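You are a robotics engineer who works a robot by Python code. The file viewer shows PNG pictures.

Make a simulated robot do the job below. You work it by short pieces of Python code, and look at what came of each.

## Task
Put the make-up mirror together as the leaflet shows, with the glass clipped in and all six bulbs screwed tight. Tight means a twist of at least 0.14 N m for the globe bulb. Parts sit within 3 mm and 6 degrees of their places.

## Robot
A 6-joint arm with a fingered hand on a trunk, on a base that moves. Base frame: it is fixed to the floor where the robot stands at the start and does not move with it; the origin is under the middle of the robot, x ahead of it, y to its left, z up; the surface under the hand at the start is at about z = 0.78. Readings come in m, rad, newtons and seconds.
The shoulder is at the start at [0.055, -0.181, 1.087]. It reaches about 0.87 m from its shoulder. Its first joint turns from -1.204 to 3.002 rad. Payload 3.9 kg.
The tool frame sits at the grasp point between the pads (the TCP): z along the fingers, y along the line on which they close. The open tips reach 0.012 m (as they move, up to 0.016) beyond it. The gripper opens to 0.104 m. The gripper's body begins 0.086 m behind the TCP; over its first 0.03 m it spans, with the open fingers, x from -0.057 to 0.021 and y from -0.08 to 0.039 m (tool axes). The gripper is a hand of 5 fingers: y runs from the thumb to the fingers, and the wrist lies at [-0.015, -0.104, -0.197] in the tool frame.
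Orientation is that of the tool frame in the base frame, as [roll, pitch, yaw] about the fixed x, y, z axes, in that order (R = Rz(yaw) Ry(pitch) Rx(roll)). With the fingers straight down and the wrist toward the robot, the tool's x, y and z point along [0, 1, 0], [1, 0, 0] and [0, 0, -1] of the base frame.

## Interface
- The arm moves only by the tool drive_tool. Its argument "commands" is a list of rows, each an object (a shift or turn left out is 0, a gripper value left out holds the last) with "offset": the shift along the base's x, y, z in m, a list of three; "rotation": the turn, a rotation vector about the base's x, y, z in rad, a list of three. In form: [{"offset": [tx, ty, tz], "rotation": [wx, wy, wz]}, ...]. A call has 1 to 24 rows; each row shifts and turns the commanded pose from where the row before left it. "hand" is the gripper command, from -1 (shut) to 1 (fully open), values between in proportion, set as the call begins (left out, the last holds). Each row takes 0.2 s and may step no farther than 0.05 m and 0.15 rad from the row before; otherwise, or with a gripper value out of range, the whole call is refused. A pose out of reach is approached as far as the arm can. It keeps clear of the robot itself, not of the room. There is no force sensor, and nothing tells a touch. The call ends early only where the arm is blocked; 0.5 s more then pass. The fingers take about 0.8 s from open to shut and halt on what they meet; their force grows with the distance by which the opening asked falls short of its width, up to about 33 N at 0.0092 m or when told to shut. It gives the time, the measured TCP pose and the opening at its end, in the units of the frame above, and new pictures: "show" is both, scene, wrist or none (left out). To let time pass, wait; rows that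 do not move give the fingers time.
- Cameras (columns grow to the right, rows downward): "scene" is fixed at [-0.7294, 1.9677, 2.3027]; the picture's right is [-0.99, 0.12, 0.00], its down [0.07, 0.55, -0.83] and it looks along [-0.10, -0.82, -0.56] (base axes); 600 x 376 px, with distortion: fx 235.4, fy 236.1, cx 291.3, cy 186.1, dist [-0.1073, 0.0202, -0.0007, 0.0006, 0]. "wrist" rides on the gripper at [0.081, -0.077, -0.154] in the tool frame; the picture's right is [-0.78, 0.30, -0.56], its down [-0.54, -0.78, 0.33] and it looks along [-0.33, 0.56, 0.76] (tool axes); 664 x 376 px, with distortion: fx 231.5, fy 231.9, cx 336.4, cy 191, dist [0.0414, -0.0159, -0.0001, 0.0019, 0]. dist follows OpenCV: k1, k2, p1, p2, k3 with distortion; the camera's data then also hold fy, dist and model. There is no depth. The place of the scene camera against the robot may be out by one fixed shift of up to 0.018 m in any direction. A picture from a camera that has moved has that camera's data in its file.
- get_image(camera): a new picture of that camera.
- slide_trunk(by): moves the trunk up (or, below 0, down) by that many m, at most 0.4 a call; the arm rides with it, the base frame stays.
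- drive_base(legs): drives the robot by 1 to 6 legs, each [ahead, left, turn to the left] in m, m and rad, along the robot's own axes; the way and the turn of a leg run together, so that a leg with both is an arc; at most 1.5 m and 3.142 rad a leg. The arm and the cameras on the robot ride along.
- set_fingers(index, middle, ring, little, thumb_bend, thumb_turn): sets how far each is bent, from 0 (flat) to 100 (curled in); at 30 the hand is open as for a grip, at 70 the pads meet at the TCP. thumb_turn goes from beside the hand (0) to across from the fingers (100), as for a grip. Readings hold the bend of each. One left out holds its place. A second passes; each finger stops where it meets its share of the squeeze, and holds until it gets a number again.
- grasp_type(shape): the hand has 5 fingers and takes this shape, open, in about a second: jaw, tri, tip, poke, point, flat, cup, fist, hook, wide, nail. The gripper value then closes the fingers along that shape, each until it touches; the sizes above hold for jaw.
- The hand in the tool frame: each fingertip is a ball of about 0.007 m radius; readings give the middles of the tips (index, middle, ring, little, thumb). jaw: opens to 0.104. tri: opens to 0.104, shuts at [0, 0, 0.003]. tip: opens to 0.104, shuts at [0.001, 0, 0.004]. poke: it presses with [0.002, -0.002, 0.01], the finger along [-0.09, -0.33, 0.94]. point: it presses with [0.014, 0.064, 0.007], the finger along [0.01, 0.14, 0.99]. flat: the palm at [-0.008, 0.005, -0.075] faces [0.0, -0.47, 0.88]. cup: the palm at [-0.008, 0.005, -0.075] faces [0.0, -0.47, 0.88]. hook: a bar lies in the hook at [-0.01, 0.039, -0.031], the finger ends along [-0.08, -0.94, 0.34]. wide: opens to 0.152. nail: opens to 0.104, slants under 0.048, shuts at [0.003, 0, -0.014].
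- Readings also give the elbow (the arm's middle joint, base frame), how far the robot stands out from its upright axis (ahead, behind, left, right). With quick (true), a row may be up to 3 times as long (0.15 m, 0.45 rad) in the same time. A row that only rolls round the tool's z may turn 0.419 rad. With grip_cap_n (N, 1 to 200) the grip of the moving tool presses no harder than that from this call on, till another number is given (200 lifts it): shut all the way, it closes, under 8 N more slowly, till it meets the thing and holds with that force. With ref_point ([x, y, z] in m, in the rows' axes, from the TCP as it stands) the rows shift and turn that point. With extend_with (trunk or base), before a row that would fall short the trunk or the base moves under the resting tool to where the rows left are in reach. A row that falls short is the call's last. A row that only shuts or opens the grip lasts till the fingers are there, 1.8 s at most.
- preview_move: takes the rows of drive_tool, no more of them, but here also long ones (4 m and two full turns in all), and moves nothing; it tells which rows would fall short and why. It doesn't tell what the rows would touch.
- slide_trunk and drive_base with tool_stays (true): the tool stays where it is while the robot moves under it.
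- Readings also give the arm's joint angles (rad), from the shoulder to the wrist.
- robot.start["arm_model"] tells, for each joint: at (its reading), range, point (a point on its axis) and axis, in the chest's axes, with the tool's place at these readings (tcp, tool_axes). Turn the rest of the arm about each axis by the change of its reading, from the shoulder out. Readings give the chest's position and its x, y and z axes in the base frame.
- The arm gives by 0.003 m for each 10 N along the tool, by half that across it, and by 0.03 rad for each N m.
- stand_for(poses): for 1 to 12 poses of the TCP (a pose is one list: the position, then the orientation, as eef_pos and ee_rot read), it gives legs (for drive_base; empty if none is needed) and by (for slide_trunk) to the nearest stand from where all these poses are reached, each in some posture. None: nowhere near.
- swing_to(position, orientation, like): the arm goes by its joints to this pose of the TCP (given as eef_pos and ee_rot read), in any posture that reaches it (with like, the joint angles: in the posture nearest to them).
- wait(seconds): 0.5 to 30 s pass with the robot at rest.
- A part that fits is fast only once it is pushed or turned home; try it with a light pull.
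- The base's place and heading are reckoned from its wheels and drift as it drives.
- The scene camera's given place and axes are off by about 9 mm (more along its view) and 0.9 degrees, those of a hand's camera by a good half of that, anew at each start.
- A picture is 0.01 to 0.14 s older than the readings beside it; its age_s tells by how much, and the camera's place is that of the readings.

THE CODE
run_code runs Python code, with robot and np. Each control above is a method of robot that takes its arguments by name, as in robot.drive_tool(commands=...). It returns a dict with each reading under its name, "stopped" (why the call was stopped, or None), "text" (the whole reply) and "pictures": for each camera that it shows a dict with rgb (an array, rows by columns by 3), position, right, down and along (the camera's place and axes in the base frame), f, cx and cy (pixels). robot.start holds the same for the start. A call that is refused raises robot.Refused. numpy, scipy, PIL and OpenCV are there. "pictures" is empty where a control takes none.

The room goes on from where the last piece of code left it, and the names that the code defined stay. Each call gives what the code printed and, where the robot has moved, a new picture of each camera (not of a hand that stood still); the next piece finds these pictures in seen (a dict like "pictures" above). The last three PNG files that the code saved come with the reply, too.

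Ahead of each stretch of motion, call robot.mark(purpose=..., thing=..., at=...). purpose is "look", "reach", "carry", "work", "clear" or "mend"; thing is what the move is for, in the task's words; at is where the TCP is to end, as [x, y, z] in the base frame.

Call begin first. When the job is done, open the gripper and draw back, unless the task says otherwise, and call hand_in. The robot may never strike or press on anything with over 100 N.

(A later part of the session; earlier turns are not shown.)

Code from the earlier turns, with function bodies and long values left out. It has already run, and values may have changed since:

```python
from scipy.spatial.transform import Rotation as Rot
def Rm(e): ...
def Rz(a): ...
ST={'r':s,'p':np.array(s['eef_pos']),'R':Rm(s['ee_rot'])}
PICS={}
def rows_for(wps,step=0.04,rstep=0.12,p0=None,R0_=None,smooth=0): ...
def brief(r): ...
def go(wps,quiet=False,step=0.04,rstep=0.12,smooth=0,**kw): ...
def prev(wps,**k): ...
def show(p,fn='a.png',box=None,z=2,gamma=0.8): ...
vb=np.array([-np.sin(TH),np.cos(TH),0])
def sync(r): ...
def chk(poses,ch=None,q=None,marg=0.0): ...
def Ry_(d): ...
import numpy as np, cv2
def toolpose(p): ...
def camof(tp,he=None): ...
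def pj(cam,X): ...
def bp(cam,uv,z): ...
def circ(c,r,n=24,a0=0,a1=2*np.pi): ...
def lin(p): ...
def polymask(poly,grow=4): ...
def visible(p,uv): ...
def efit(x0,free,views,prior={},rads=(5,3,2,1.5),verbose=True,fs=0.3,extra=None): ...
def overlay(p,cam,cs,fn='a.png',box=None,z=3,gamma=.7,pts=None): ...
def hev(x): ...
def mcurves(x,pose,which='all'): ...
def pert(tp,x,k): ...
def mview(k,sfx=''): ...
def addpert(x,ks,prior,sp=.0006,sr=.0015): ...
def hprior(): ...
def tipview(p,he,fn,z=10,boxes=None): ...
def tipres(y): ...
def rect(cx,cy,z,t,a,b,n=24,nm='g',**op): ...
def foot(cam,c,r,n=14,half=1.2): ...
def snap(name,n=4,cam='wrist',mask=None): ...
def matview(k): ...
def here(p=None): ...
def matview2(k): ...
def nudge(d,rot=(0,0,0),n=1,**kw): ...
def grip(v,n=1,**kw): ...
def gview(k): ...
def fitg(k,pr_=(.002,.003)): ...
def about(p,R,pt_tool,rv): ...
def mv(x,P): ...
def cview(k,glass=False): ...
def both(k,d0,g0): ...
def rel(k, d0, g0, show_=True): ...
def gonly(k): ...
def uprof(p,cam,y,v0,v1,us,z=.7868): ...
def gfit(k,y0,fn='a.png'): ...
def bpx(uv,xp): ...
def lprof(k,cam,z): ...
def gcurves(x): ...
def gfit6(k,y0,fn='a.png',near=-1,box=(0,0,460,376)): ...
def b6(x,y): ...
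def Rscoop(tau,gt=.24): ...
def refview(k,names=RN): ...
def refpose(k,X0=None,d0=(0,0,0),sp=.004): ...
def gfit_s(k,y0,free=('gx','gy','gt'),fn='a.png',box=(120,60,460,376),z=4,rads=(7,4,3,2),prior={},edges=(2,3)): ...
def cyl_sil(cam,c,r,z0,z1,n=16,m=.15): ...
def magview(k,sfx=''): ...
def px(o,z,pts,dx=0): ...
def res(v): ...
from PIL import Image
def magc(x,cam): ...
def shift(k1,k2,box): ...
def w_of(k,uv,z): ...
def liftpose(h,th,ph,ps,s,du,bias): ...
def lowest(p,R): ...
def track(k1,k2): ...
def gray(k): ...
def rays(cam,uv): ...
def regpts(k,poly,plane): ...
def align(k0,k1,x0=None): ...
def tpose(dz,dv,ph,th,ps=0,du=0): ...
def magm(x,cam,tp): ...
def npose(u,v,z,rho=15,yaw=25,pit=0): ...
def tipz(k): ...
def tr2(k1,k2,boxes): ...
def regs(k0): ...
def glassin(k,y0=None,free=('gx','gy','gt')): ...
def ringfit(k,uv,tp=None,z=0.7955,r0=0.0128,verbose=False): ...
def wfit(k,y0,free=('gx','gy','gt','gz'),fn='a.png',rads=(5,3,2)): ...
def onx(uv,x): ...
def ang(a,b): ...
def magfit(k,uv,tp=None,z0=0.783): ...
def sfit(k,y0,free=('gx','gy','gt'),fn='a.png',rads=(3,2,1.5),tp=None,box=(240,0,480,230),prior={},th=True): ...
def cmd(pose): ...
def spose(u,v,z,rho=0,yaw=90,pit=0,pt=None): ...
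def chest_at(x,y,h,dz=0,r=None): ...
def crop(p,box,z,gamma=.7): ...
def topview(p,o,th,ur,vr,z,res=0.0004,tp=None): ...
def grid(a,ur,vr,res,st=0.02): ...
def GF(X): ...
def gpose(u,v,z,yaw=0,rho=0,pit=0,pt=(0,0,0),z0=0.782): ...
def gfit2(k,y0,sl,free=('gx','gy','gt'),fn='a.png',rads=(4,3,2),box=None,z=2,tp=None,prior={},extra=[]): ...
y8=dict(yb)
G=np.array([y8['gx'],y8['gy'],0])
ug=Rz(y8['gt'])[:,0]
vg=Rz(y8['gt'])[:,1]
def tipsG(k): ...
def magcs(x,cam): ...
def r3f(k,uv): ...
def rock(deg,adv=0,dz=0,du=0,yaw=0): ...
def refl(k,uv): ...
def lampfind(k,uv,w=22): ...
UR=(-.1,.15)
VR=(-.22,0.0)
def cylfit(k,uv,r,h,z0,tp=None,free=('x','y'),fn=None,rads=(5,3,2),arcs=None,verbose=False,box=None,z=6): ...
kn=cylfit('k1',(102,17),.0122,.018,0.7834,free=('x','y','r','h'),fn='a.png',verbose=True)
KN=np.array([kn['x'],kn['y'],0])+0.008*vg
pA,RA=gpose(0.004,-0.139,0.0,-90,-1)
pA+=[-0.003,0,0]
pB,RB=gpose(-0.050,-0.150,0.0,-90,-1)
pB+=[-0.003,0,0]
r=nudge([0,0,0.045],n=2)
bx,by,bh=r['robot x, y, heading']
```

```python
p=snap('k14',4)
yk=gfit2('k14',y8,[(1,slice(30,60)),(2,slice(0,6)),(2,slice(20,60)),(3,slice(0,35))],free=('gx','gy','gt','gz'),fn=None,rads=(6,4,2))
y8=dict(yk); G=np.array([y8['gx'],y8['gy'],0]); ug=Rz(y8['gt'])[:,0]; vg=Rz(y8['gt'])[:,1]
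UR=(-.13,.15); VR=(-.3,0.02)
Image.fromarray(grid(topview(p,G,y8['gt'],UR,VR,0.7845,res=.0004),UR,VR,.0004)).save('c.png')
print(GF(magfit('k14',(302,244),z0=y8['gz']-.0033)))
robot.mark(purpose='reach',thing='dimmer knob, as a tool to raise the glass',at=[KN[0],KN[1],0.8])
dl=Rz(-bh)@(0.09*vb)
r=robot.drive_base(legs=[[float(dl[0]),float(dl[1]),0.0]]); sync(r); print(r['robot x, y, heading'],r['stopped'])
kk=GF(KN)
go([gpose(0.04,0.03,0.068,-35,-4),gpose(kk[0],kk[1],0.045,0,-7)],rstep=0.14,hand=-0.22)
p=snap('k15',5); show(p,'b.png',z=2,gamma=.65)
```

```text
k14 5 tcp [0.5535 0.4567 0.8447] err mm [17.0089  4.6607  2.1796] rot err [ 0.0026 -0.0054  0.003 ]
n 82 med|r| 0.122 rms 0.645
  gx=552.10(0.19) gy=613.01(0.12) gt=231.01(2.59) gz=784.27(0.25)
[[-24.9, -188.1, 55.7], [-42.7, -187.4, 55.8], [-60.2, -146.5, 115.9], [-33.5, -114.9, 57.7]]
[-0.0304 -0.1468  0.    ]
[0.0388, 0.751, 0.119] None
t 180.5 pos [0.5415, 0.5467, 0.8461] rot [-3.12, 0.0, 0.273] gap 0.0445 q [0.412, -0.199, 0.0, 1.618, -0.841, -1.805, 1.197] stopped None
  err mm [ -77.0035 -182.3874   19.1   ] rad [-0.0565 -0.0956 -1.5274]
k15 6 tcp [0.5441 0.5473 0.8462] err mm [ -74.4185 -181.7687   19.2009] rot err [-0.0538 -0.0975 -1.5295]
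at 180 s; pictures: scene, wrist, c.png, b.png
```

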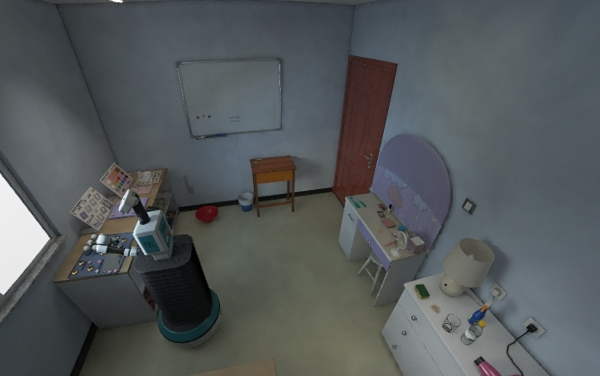

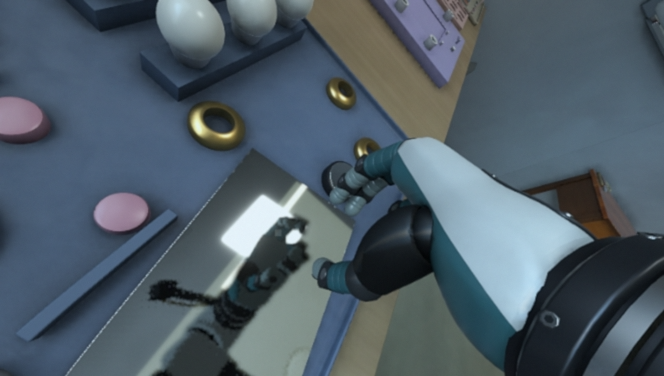

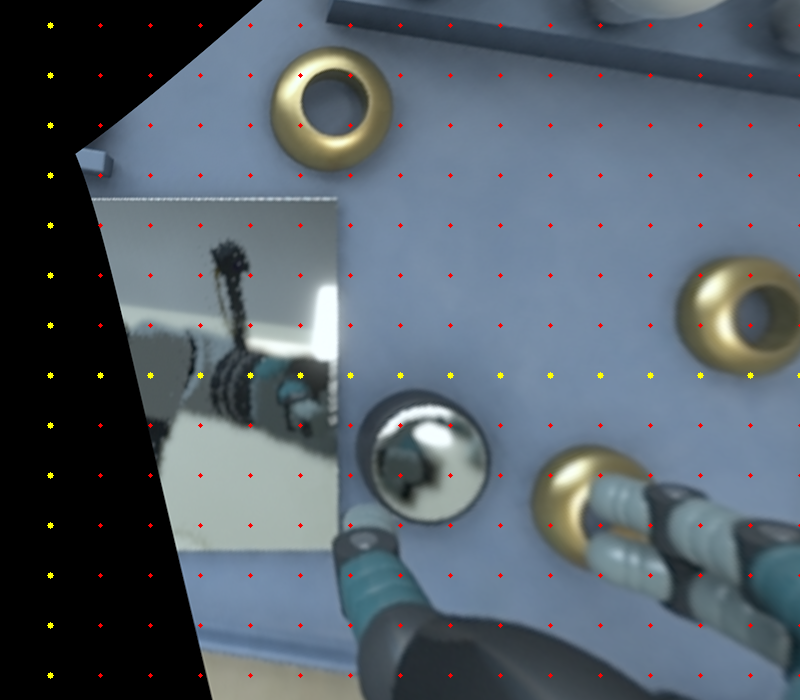

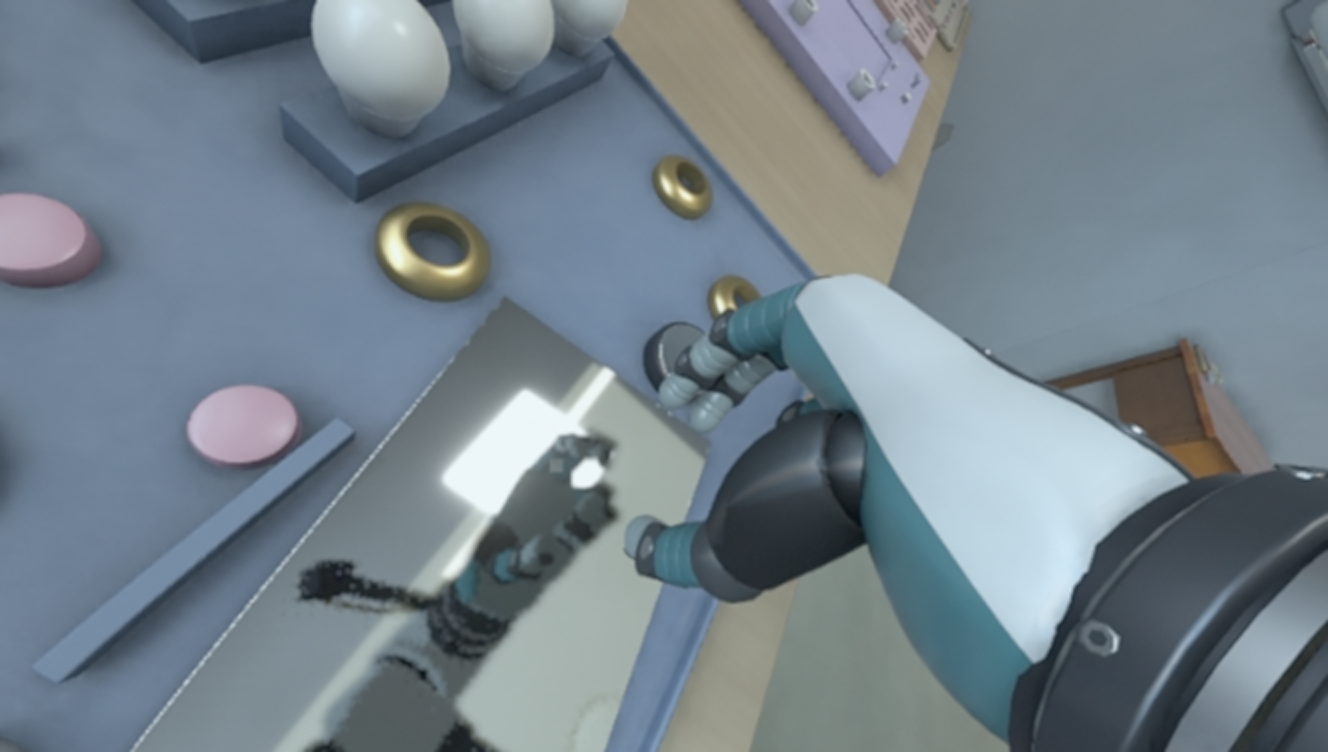

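```python
print(ST['r']['text'])
_go=go
def go(wps,quiet=False,step=0.04,rstep=0.12,smooth=0,**kw):
    rows,P,RR=rows_for(wps,step,rstep,smooth=smooth)
    for i in range(0,len(rows),24):
        r=robot.drive_tool(commands=rows[i:i+24],**kw); ST['r']=r
        j=min(i+24,len(rows))
        short=('short' in r['text'].split('eef_pos')[0]) or ('short' in r['text'].split('chest axes')[-1])
        if r['stopped'] or short:
            print('STOPPED/SHORT',r['stopped'],r['text'].split('time:')[0],r['text'].split('chest axes')[-1]); sync(r); brief(r); return r
        ST['p']=P[j].copy(); ST['R']=RR[j]
    if not quiet:
        brief(r); print('  err mm',((np.array(r['eef_pos'])-ST['p'])*1000).round(1),'rad',Rot.from_matrix(Rm(r['ee_rot'])@ST['R'].T).as_rotvec().round(3))
    return r
here(PICS['k15'])
prev([gpose(0.03,-0.05,0.068,-70,-2),gpose(0.07,0.03,0.068,-30,-4),gpose(kk[0],kk[1],0.045,0,-7),gpose(kk[0],kk[1],0.016,0,-7)])
```

```text
time: 180.5
eef_pos: [0.5415, 0.5467, 0.8461]
ee_rot: [-3.12, 0.0, 0.273]
finger_gap: 0.0445
shape: tri
bend: [52.0, 54.0, 95.0, 96.0, 51.0, 100.0]
fingertips: [[0.0092, 0.0295, 0.0039], [-0.0097, 0.0283, 0.0038], [-0.0254, -0.0071, -0.0555], [-0.0364, -0.0088, -0.0615], [-0.0001, -0.0311, 0.0029]]
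joint angles: [0.412, -0.199, 0.0, 1.618, -0.841, -1.805, 1.197]
elbow: [0.2218, 0.6581, 0.9238]
out of reach, approached as far as the arm can: row 1 (row 1: the arm would meet the robot's body; short by 0.013 m and 0.105 rad)
joints allow a turn about the tool's z of: [0.349, 0.0]
trunk travel left (down, up): [-0.319, 0.138]
robot x, y, heading: [0.0388, 0.7508, 0.119]
stands out: [0.503, 0.309, 0.284, 0.327]
chest position: [0.0273, 0.7483, 1.215]
chest axes: [[0.9918, 0.1162, -0.0529], [-0.1163, 0.9932, 0.0016], [0.0527, 0.0046, 0.9986]]
15 would fall short: row 5, 6, 7, 8, 9, 10, 11, 12, 13, 14, 15 (row 5: the arm would meet the robot's body; short by 0.014 m and 0.105 rad; no clear posture reaches the last pose from here; it does with the base 0.0 m ahead and 0.1 to the left; it does with the tool turned by [-0.052, 0.262, 0.0] rad about the base axes; with extend_with the robot looks for a place from which the rows are in reach)
fingertips at the last pose, as now bent (base frame): [[0.641, 0.744, 0.79], [0.644, 0.726, 0.79], [0.621, 0.705, 0.854], [0.622, 0.694, 0.86], [0.585, 0.722, 0.798]]
at 180 s; pictures: scene, wrist
```

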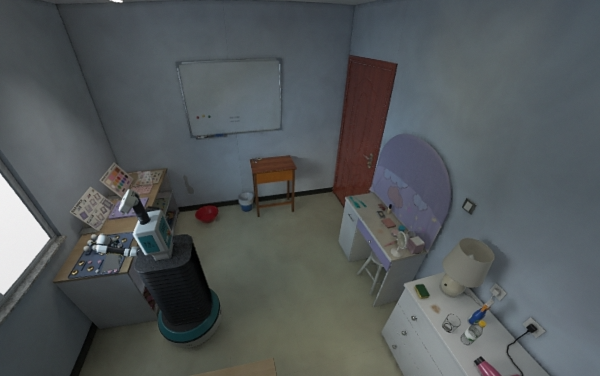

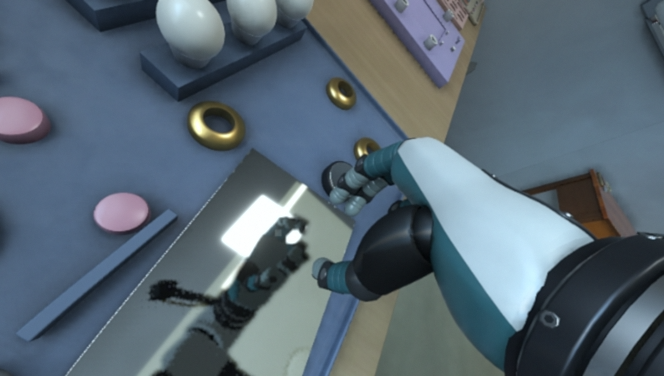

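```python
bx,by,bh=ST['r']['robot x, y, heading']
for dv in (0.06,0.09):
    pp=np.array([bx,by,0])+dv*vb; ch=chest_at(pp[0],pp[1],bh); print(dv)
    chk([gpose(*GF(KN)[:2],0.05,10,-7),gpose(*GF(KN)[:2],0.016,10,-7),gpose(0.01,-0.125,0.016,-90,-7),gpose(0.01,-0.125,0.04,-90,-30),gpose(0.04,-0.12,0.04,-82,-30),gpose(0.07,0,0.01,0),gpose(-0.07,0,0.01,0)],ch=ch)
```

```text
0.06
[0.619 0.729 0.832] [ 0.56 -0.14  0.    1.52  0.   -1.52 -0.25] OK
[0.619 0.729 0.798] [ 0.52 -0.14  0.    1.45  0.01 -1.42 -0.26] OK
[0.59  0.494 0.798] [ 0.52  0.16  0.    1.32 -0.37 -1.69  1.32] OK
[0.59  0.494 0.822] [ 0.61  0.35  0.    1.32  0.19 -1.87  1.33] OK
[0.619 0.505 0.822] [ 0.73  0.3   0.    1.15  0.13 -1.79  1.16] OK
[0.62  0.629 0.792] [ 0.39  0.1   0.    1.59  0.17 -1.29 -0.11] OK
[0.484 0.597 0.792] [-0.04  0.25  0.    2.1   0.26 -1.34  0.02] OK
0.09
[0.619 0.729 0.832] [ 0.55 -0.06  0.    1.53  0.08 -1.53 -0.25] OK
[0.619 0.729 0.798] [ 0.52 -0.06  0.    1.47  0.09 -1.43 -0.27] OK
[0.59  0.494 0.798] [ 0.53  0.23  0.    1.3  -0.31 -1.67  1.31] OK
[0.59  0.494 0.822] [ 0.64  0.41  0.    1.26  0.23 -1.83  1.29] OK
[0.619 0.505 0.822] [ 0.76  0.35  0.    1.07  0.16 -1.75  1.12] OK
[0.62  0.629 0.792] [ 0.39  0.18  0.    1.58  0.26 -1.28 -0.11] OK
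[0.484 0.597 0.792] [-0.07  0.4   0.    2.08  0.37 -1.27  0.09] OK
at 180 s; pictures: none, as the robot has not moved
```

```python
dl=Rz(-bh)@(0.08*vb)
r=robot.drive_base(legs=[[float(dl[0]),float(dl[1]),0.0]]); sync(r); print(r['robot x, y, heading'],r['stopped'],GF(r['eef_pos']))
wp=[gpose(0.02,0.02,0.068,-65,-2),gpose(0.07,0.07,0.06,-20,-4),gpose(kk[0],kk[1],0.045,5,-7)]
rows,_,_=rows_for(wp,0.04,0.14); tx=robot.preview_move(commands=rows)['text']; print(tx)
if 'every row' in tx:
    go(wp,rstep=0.14,hand=-0.22)
    p=snap('k16',5); show(p,'b.png',z=2,gamma=.65)
```

```text
[0.0336, 0.8292, 0.121] None [-0.0151  0.0192  0.8464]
every row is in reach
fingertips at the last pose, as now bent (base frame): [[0.641, 0.747, 0.82], [0.647, 0.73, 0.82], [0.627, 0.706, 0.883], [0.629, 0.695, 0.89], [0.592, 0.721, 0.827]]
t 185.1 pos [0.6181, 0.7284, 0.8259] rot [-3.019, -0.002, 1.886] gap 0.0402 q [0.536, -0.113, 0.0, 1.539, -0.014, -1.508, -0.173] stopped None
  err mm [-0.4 -0.7 -1.1] rad [ 0.002  0.001 -0.003]
k16 6 tcp [0.6194 0.7313 0.8265] err mm [ 0.8796  2.1843 -0.5272] rot err [ 0.006   0.0022 -0.0041]
at 185 s; pictures: scene, wrist, b.png
```

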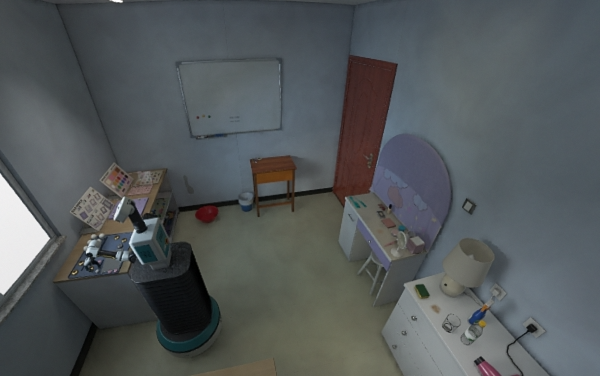

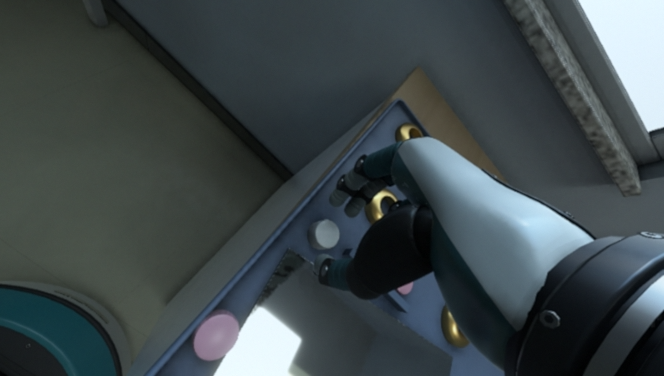

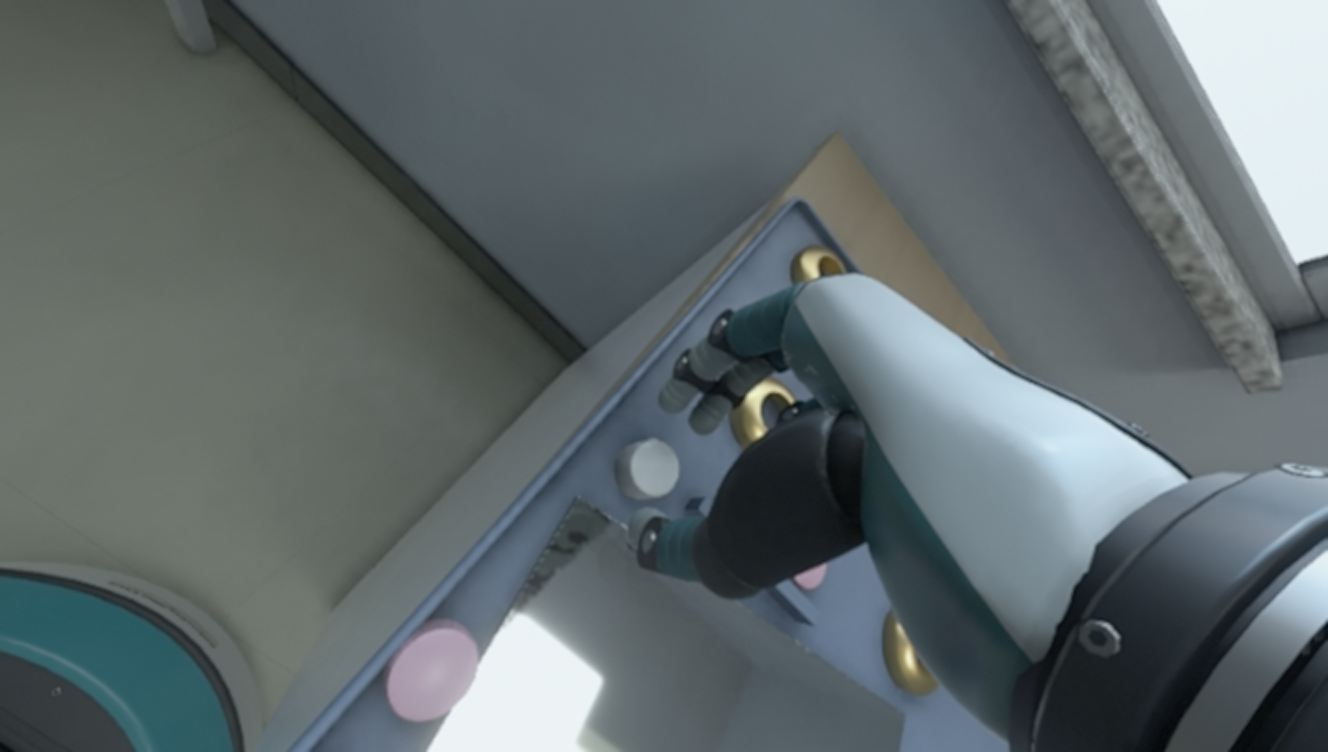

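```python
yk=gfit2('k16',y8,[(0,slice(0,20)),(0,slice(38,45)),(3,slice(2,28)),(3,slice(54,60)),(2,slice(50,60))],free=('gx','gy','gt','gz'),rads=(6,4,2),box=(180,200,480,376),z=4)
kn=cylfit('k16',(327,234),.0121,.0183,yk['gz']-.0035,free=('x','y','z'),fn='b.png',verbose=True)
y8=dict(yk); G=np.array([y8['gx'],y8['gy'],0]); ug=Rz(y8['gt'])[:,0]; vg=Rz(y8['gt'])[:,1]
t,R=toolpose(PICS['k16']); print('knob',GF([kn['x'],kn['y'],kn['z']]),'tcp',GF(t))
UR=(-.08,.2); VR=(-.12,0.18)
Image.fromarray(grid(topview(p,G,y8['gt'],UR,VR,0.7845,res=.0003),UR,VR,.0003)).save('c.png')
```

```text
n 58 med|r| 0.162 rms 0.498
  gx=548.70(0.17) gy=614.41(0.19) gt=238.21(1.64) gz=789.97(0.39)
[[122.0, 107.9, 28.9], [123.0, 90.0, 29.2], [98.0, 71.2, 92.3], [68.7, 95.3, 37.5]]
n 47 med|r| 0.139 rms 0.285
  x=619.92(0.57) y=728.06(0.42) z=786.21(1.31)
knob [0.096  0.0936 0.7862] tcp [0.0963 0.0969 0.8265]
at 185 s; pictures: a.png, b.png, c.png
```

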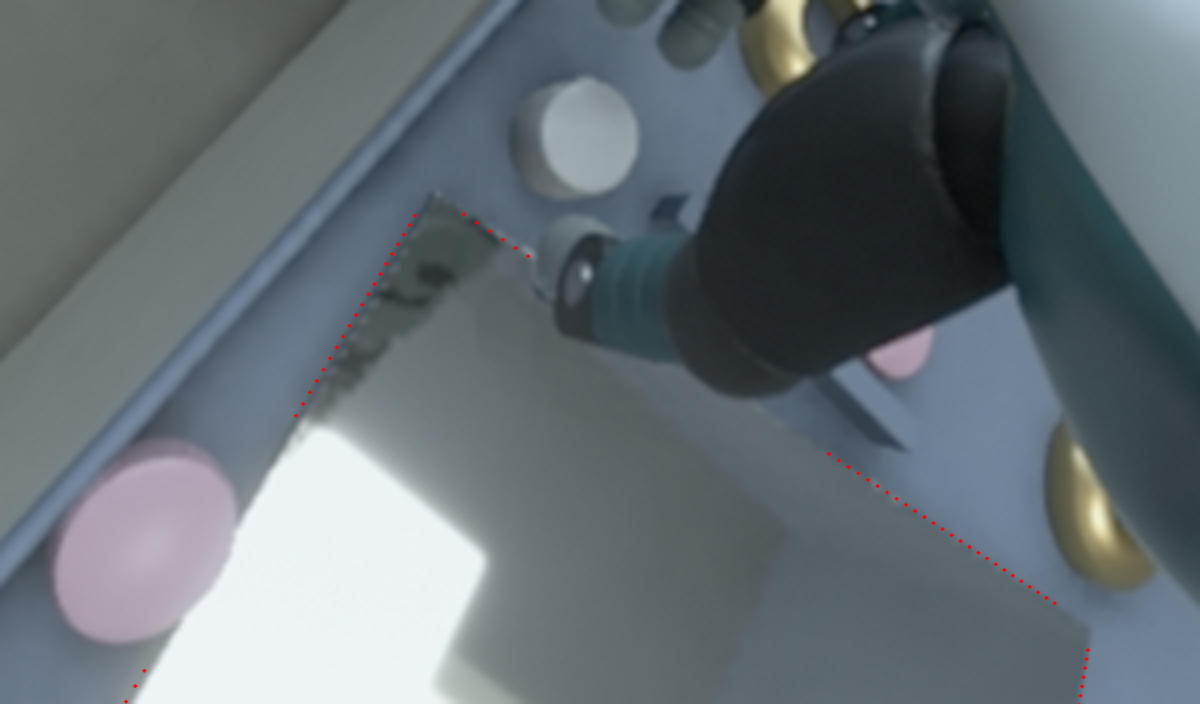

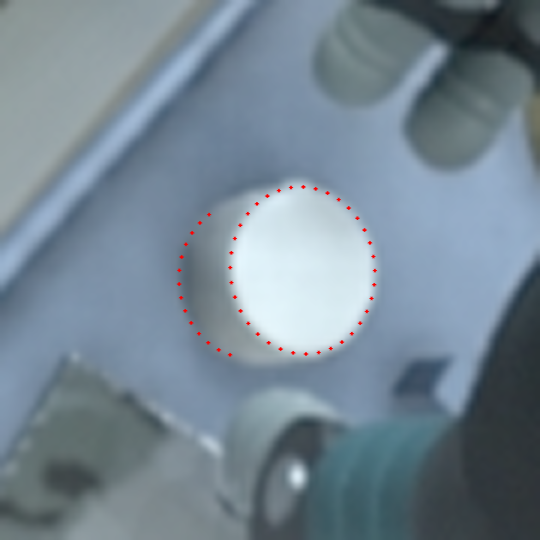

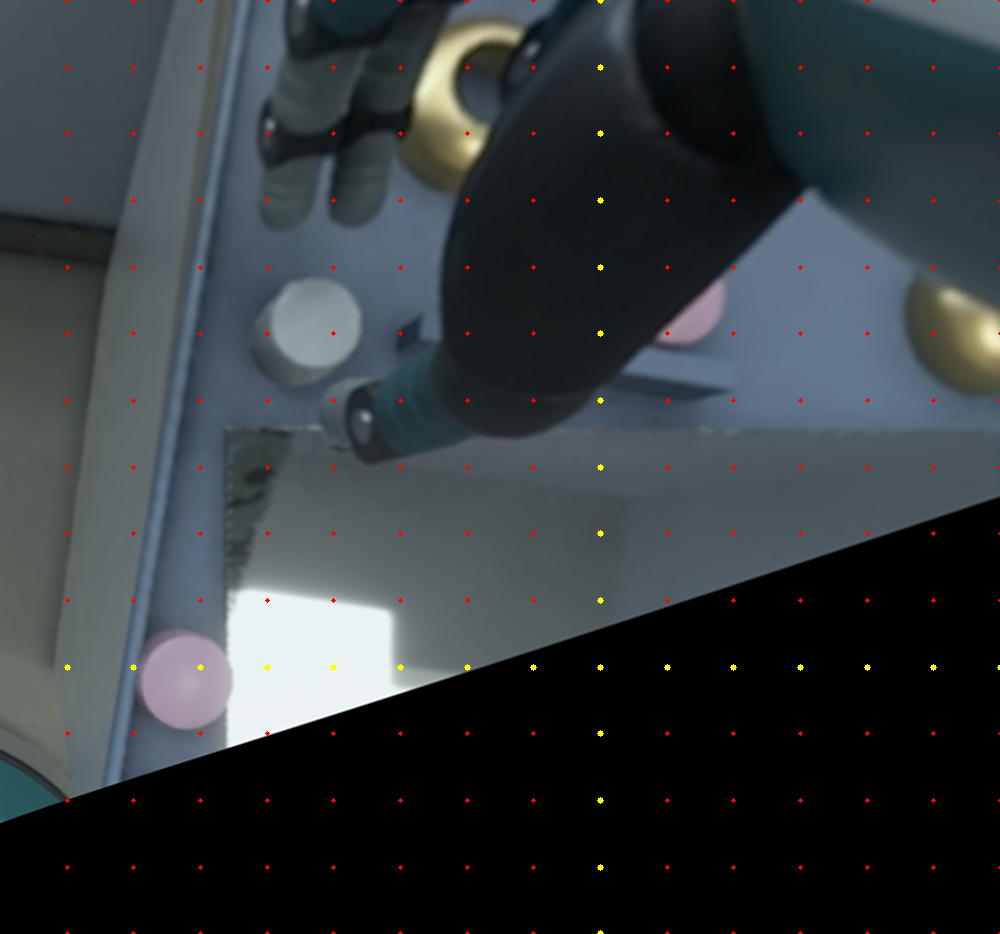

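```python
y8['gz']=0.7867
p_=ST['p']-0.0038*vg+0.0003*ug; R_=gpose(0,0,0,5,-4)[1]
go([(p_+[0,0,-0.012],R_),(p_+[0,0,-0.0295],R_)],step=0.018)
snap('k17',3); tipsG('k17')
r=grip(-1,n=1,grip_cap_n=25)
snap('k18',4); tipsG('k18')
Image.fromarray(np.hstack([crop(PICS[k],(270,170,400,300),6,.55) for k in ['k17','k18']])).save('a.png')
```

```text
t 186.0 pos [0.6175, 0.7234, 0.7967] rot [-3.076, 0.0, 1.894] gap 0.0401 q [0.473, -0.093, 0.0, 1.531, 0.017, -1.381, -0.19] stopped None
  err mm [-2.2 -2.1 -0.8] rad [ 0.001 -0.004 -0.002]
k17 4 tcp [0.6187 0.7246 0.7979] err mm [-1.0055 -0.8587  0.4354] rot err [ 0.0025 -0.0015 -0.0045]
k17 [[120.0, 101.8, 8.3], [121.1, 83.9, 8.7], [66.5, 88.8, 14.0]]
t 187.7 pos [0.6185, 0.7249, 0.7989] rot [-3.076, 0.0, 1.894] gap 0.0135 q [0.471, -0.094, 0.0, 1.532, 0.016, -1.382, -0.188] stopped None
  tips [[0.0092, 0.0139, 0.004], [-0.0104, 0.0119, 0.0048], [-0.0248, -0.0073, -0.0612], [-0.0365, -0.0081, -0.0673], [-0.0008, -0.0172, 0.0028]] [64.0, 67.0, 99.0, 100.0, 62.0, 100.0]
k18 5 tcp [0.6181 0.725  0.7982] err mm [-1.5979 -0.4805  0.6581] rot err [ 0.0031 -0.001  -0.0047]
k18 [[106.3, 101.4, 9.8], [105.9, 81.7, 9.1], [76.3, 88.9, 13.1]]
at 188 s; pictures: scene, wrist, a.png
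```

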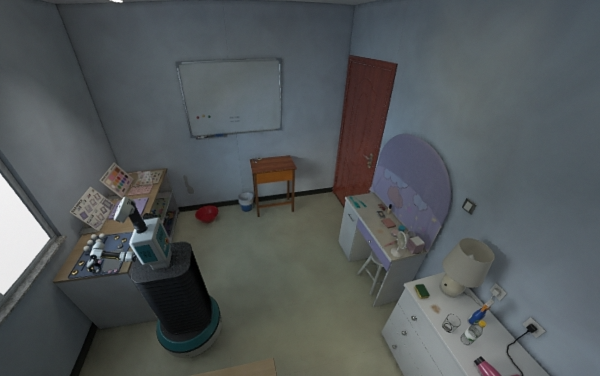

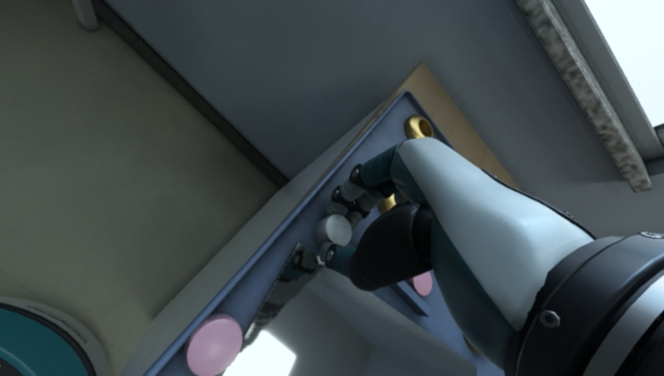

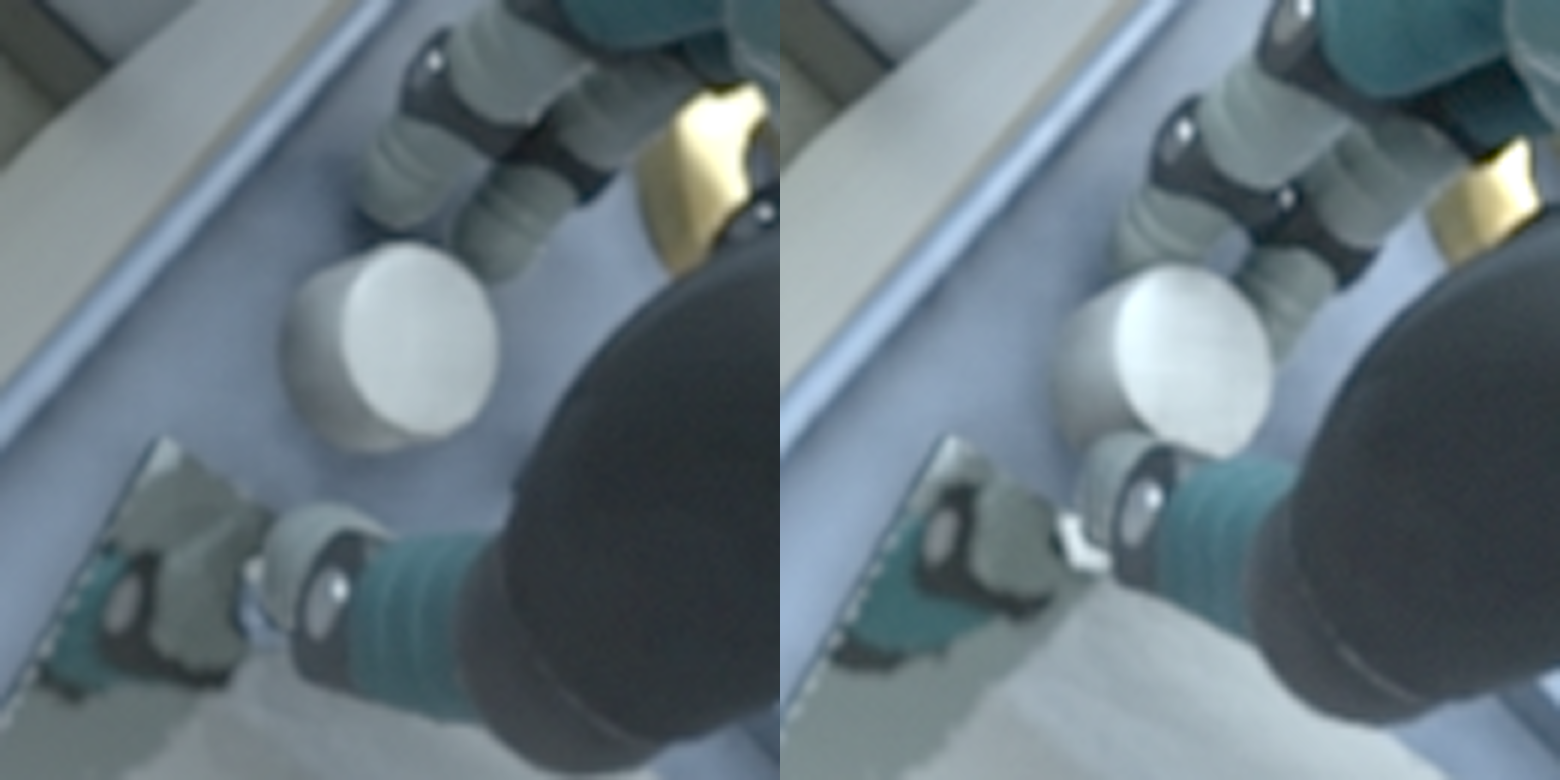

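```python
pK,RK=gpose(0.013,-0.135,0.0,-90,-4); pK[2]=0.7975+0.014
robot.mark(purpose='carry',thing='dimmer knob, as a tool to raise the glass',at=pK.tolist())
r=nudge([0,0,0.016],n=1)
r=robot.set_fingers(ring=33); ST['r']=r; print(r['bend'],r['fingertips'],r['finger_gap'],r['shape'])
snap('k19',3)
Image.fromarray(np.hstack([crop(PICS[k],(270,150,420,300),5,.55) for k in ['k18','k19']])).save('a.png')
```

```text
t 188.4 pos [0.6188, 0.7257, 0.8133] rot [-3.076, 0.0, 1.894] gap 0.0121 q [0.487, -0.098, 0.0, 1.56, 0.012, -1.426, -0.187] stopped None
[65.0, 66.0, 84.0, 100.0, 62.0, 100.0] [[0.009, 0.0138, 0.0041], [-0.0084, 0.0116, 0.0037], [-0.0274, -0.0023, -0.037], [-0.0358, -0.0043, -0.0711], [-0.0009, -0.0185, 0.003]] 0.0184 fingers
k19 4 tcp [0.6192 0.7257 0.8121] err mm [-0.4451  0.2419 -1.4309] rot err [ 0.0042  0.0005 -0.0031]
at 190 s; pictures: scene, wrist, a.png
```

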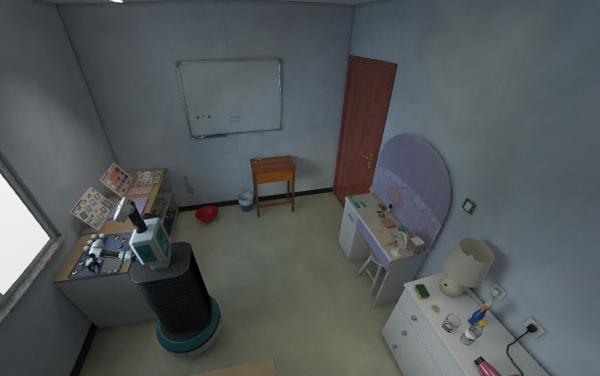

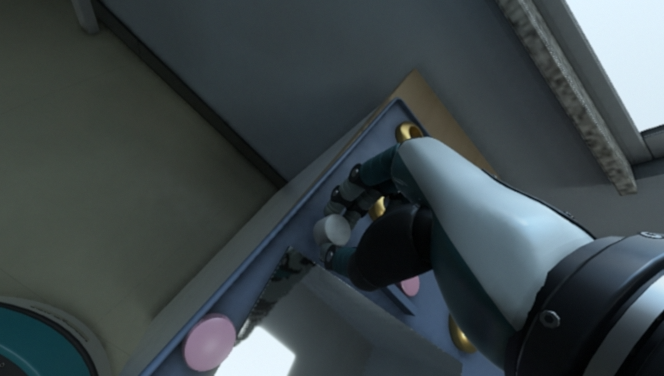

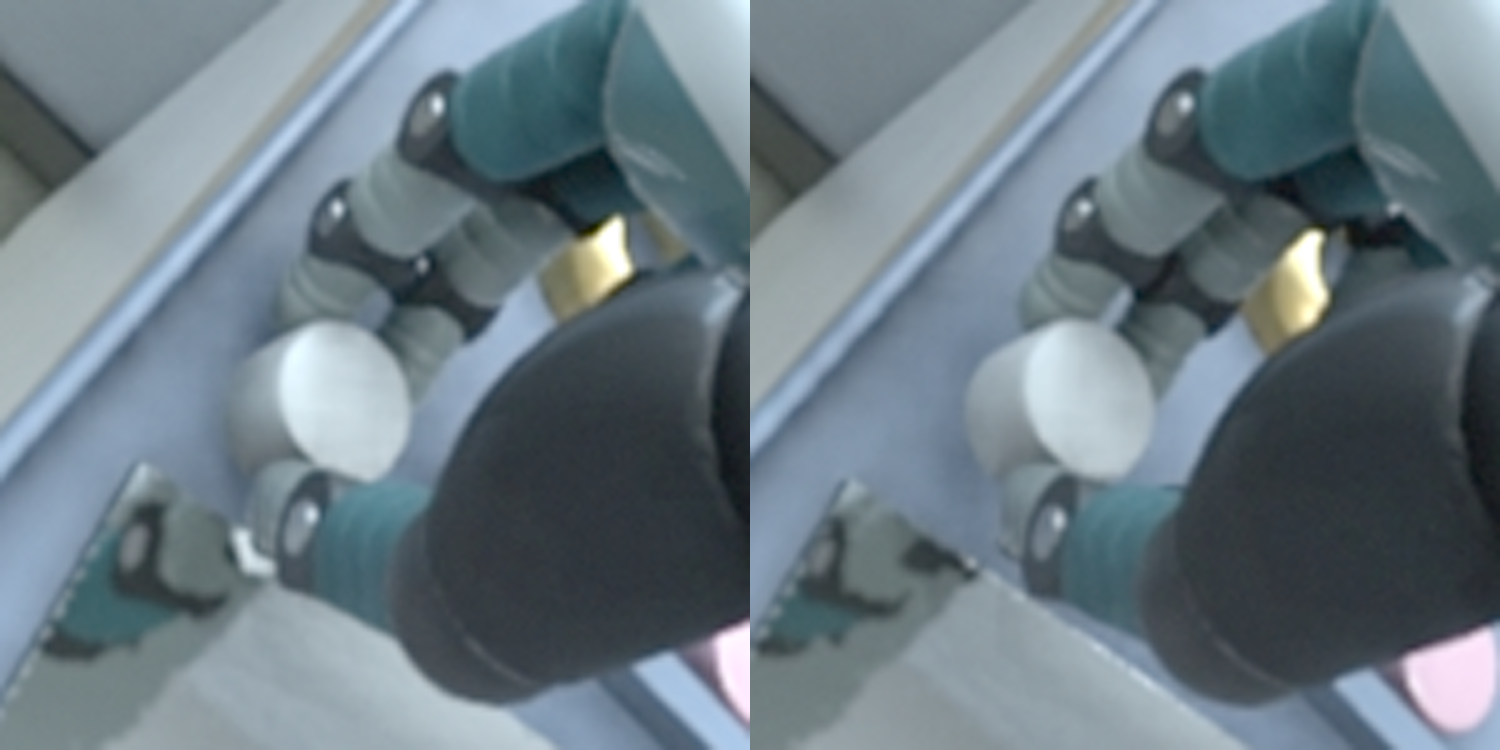

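```python
pK[2]=0.7975+0.024
wp=[gpose(0.085,0.06,0.048,-8,-4),gpose(0.05,-0.07,0.048,-60,-4),(pK,RK)]
rows,_,_=rows_for(wp,0.03,0.12); tx=robot.preview_move(commands=rows)['text']; print(tx)
if 'every row' in tx:
    r=go(wp,step=0.03); print(r['bend'],r['fingertips'])
    p=snap('k20',5); show(p,'b.png',z=2,gamma=.65)
```

```text
every row is in reach
fingertips at the last pose, as now bent (base frame): [[0.606, 0.476, 0.817], [0.589, 0.474, 0.817], [0.568, 0.48, 0.859], [0.559, 0.479, 0.893], [0.589, 0.505, 0.82]]
t 193.3 pos [0.5926, 0.4873, 0.8233] rot [-3.075, 0.001, 0.239] gap 0.0184 q [0.534, 0.202, 0.0, 1.363, -0.394, -1.717, 1.283] stopped None
  err mm [-0.6  1.   1.8] rad [-0.003  0.     0.001]
[65.0, 66.0, 82.0, 100.0, 62.0, 100.0] [[0.009, 0.0138, 0.0041], [-0.0084, 0.0116, 0.0037], [-0.0277, 0.0004, -0.0335], [-0.0358, -0.0043, -0.0711], [-0.0009, -0.0185, 0.003]]
k20 6 tcp [0.5959 0.4863 0.8206] err mm [ 2.6997 -0.0306 -0.893 ] rot err [-0.0025 -0.004  -0.0021]
at 193 s; pictures: scene, wrist, b.png
```

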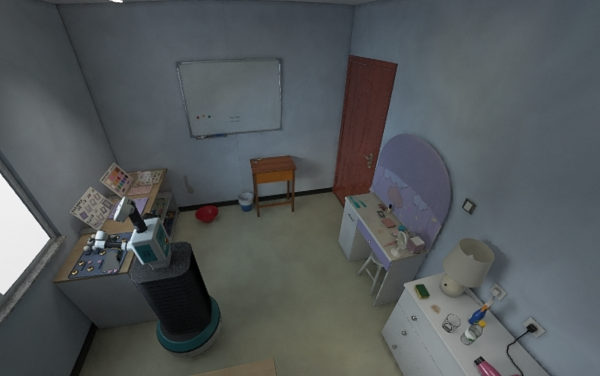

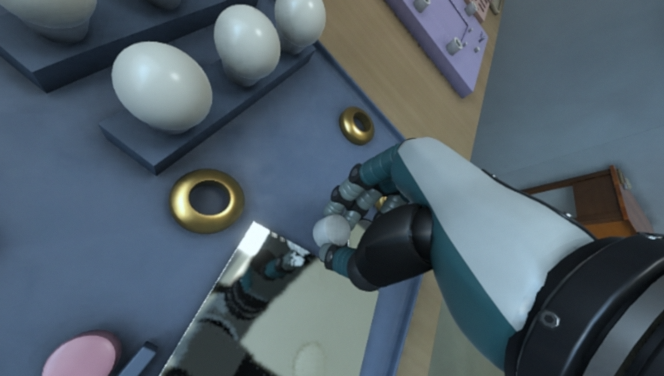

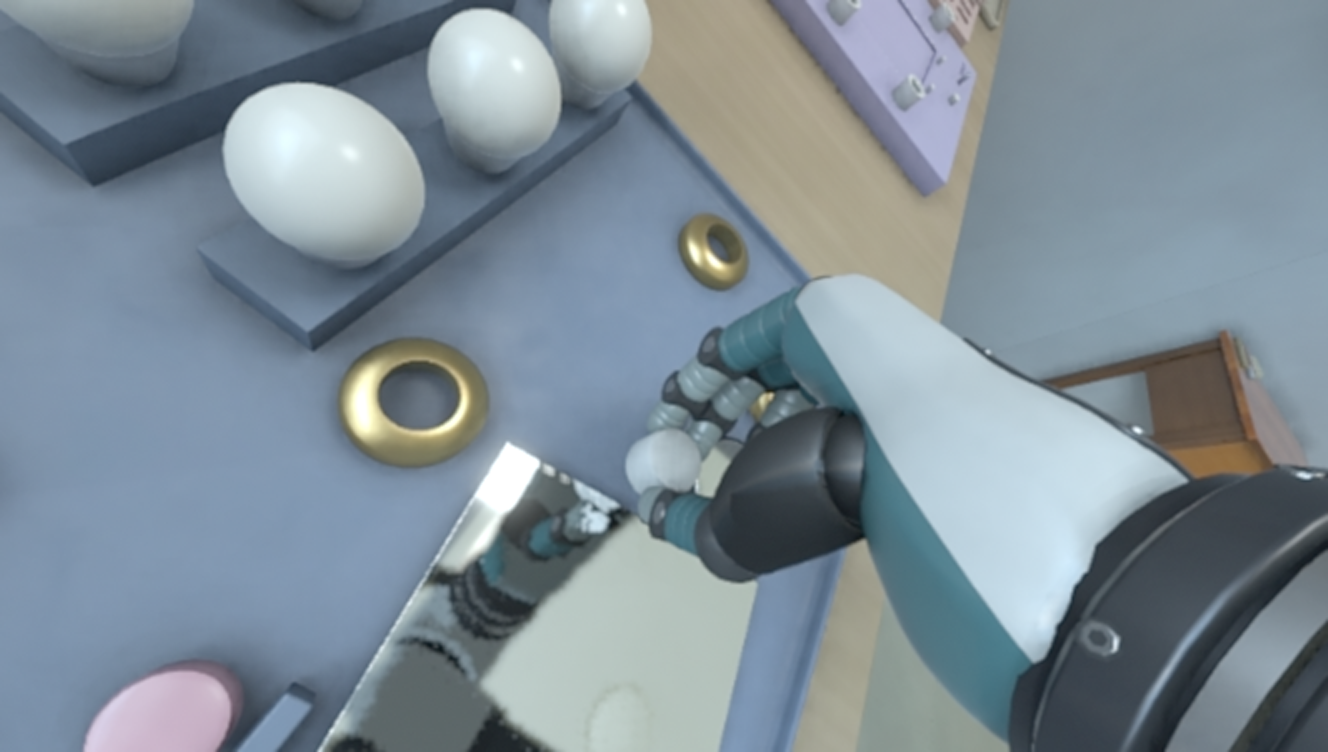

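```python
r=robot.set_fingers(ring=33); ST['r']=r; print(r['time'],r['bend'],r['fingertips'][2],r['finger_gap'])
if r['bend'][2]>40:
    r=robot.set_fingers(ring=33); ST['r']=r; print(r['time'],r['bend'],r['fingertips'][2],r['finger_gap'])
print(r['text'])
p=snap('k21',4)
SL=[(1,slice(25,60)),(2,slice(36,60)),(3,slice(0,28))]
yk=gfit2('k21',y8,SL,free=('gx','gy','gt','gz'),rads=(6,4,2),box=(140,170,440,376),z=4)
```

```text
194.4 [65.0, 66.0, 65.0, 100.0, 62.0, 100.0] [-0.0271, 0.023, -0.0135] 0.0184
195.4 [65.0, 66.0, 50.0, 100.0, 62.0, 100.0] [-0.0276, 0.0359, -0.006] 0.0184
time: 195.4
eef_pos: [0.5928, 0.4876, 0.8233]
ee_rot: [-3.07, 0.001, 0.238]
finger_gap: 0.0184
shape: fingers
bend: [65.0, 66.0, 50.0, 100.0, 62.0, 100.0]
fingertips: [[0.009, 0.0138, 0.0041], [-0.0084, 0.0116, 0.0037], [-0.0276, 0.0359, -0.006], [-0.0358, -0.0043, -0.0711], [-0.0009, -0.0185, 0.003]]
joint angles: [0.534, 0.204, 0.0, 1.363, -0.391, -1.717, 1.283]
elbow: [0.2621, 0.6087, 0.9373]
trunk travel left (down, up): [-0.319, 0.138]
robot x, y, heading: [0.0336, 0.8291, 0.121]
stands out: [0.545, 0.309, 0.287, 0.482]
chest position: [0.0183, 0.8259, 1.2143]
chest axes: [[0.9913, 0.1205, -0.0532], [-0.1205, 0.9927, 0.0027], [0.0531, 0.0038, 0.9986]]
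k21 5 tcp [0.5965 0.4865 0.8206] err mm [ 3.3589  0.1902 -0.9001] rot err [ 0.0021 -0.0027 -0.0001]
n 67 med|r| 0.099 rms 0.398
  gx=552.14(0.14) gy=611.87(0.18) gt=235.66(3.05) gz=787.00(0.27)
[[22.9, -145.7, 28.6], [5.5, -143.6, 29.1], [-13.6, -168.6, 36.9], [13.0, -113.6, 31.9]]
at 195 s; pictures: scene, wrist, a.png
```

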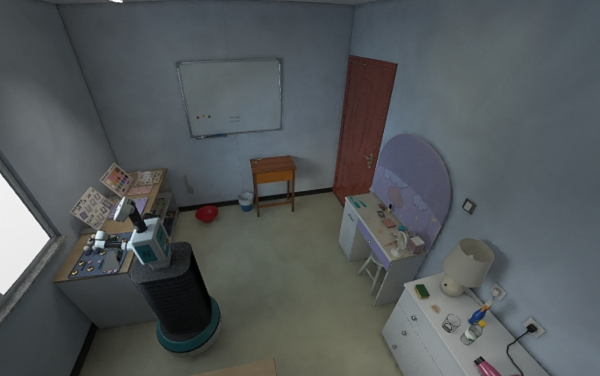

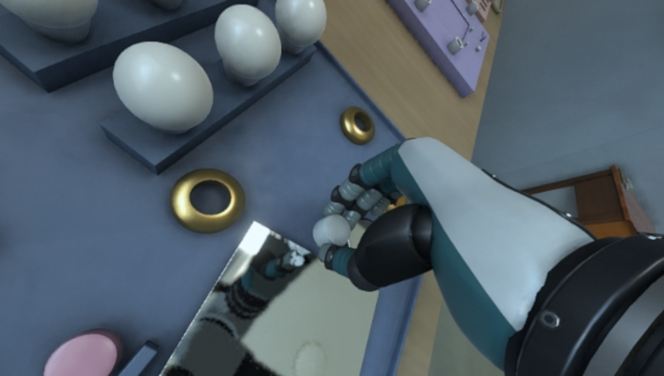

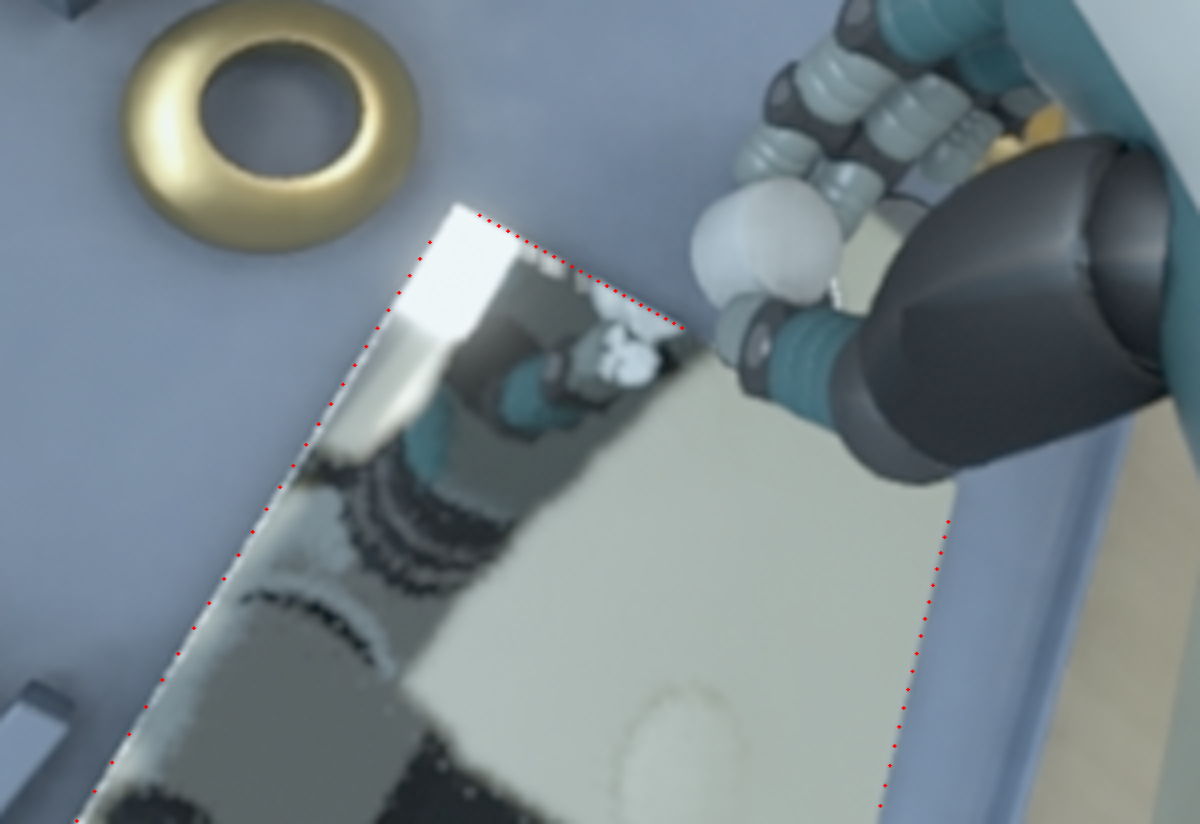

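```python
y8=dict(yk); G=np.array([y8['gx'],y8['gy'],0]); ug=Rz(y8['gt'])[:,0]; vg=Rz(y8['gt'])[:,1]
r=robot.set_fingers(ring=33); ST['r']=r; print(r['time'],r['bend'],r['fingertips'][2],r['finger_gap'])
def tipsG(k):
    p=PICS[k]; t,R=toolpose(p); T=np.array(p['r']['fingertips'])@R.T+t; X=GF(T); X[:,2]-=y8['gz']-.0033; print(k,(X[[0,1,2,4]]*1000).round(1).tolist())
robot.mark(purpose='work',thing='glass',at=(ST['p']+[0,0,-0.023]).tolist())
r=go([(ST['p']+[0,0,-0.0225]-0.001*vg,ST['R'])],step=0.009); print(r['fingertips'])
snap('k22',4); tipsG('k22')
Image.fromarray(np.hstack([crop(PICS[k],(250,150,420,310),5,.55) for k in ['k21','k22']])).save('a.png')
```

```text
196.3 [65.0, 66.0, 39.0, 100.0, 62.0, 100.0] [-0.0273, 0.047, -0.0009] 0.0184
t 197.2 pos [0.5935, 0.4868, 0.7979] rot [-3.07, 0.001, 0.238] gap 0.0184 q [0.517, 0.199, 0.0, 1.314, -0.391, -1.658, 1.312] stopped None
  err mm [ 0.1  1.5 -1.1] rad [ 0.001  0.001 -0.   ]
[[0.009, 0.0138, 0.0041], [-0.0084, 0.0116, 0.0037], [-0.0273, 0.0488, -0.0013], [-0.0358, -0.0043, -0.0711], [-0.0009, -0.0185, 0.003]]
k22 5 tcp [0.5973 0.4852 0.7969] err mm [ 3.92   -0.0802 -2.1241] rot err [ 0.0013 -0.0026  0.0001]
k22 [[23.4, -147.1, 8.1], [6.0, -145.0, 8.6], [-12.8, -182.5, 11.0], [13.4, -115.0, 11.5]]
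at 197 s; pictures: scene, wrist, a.png
```

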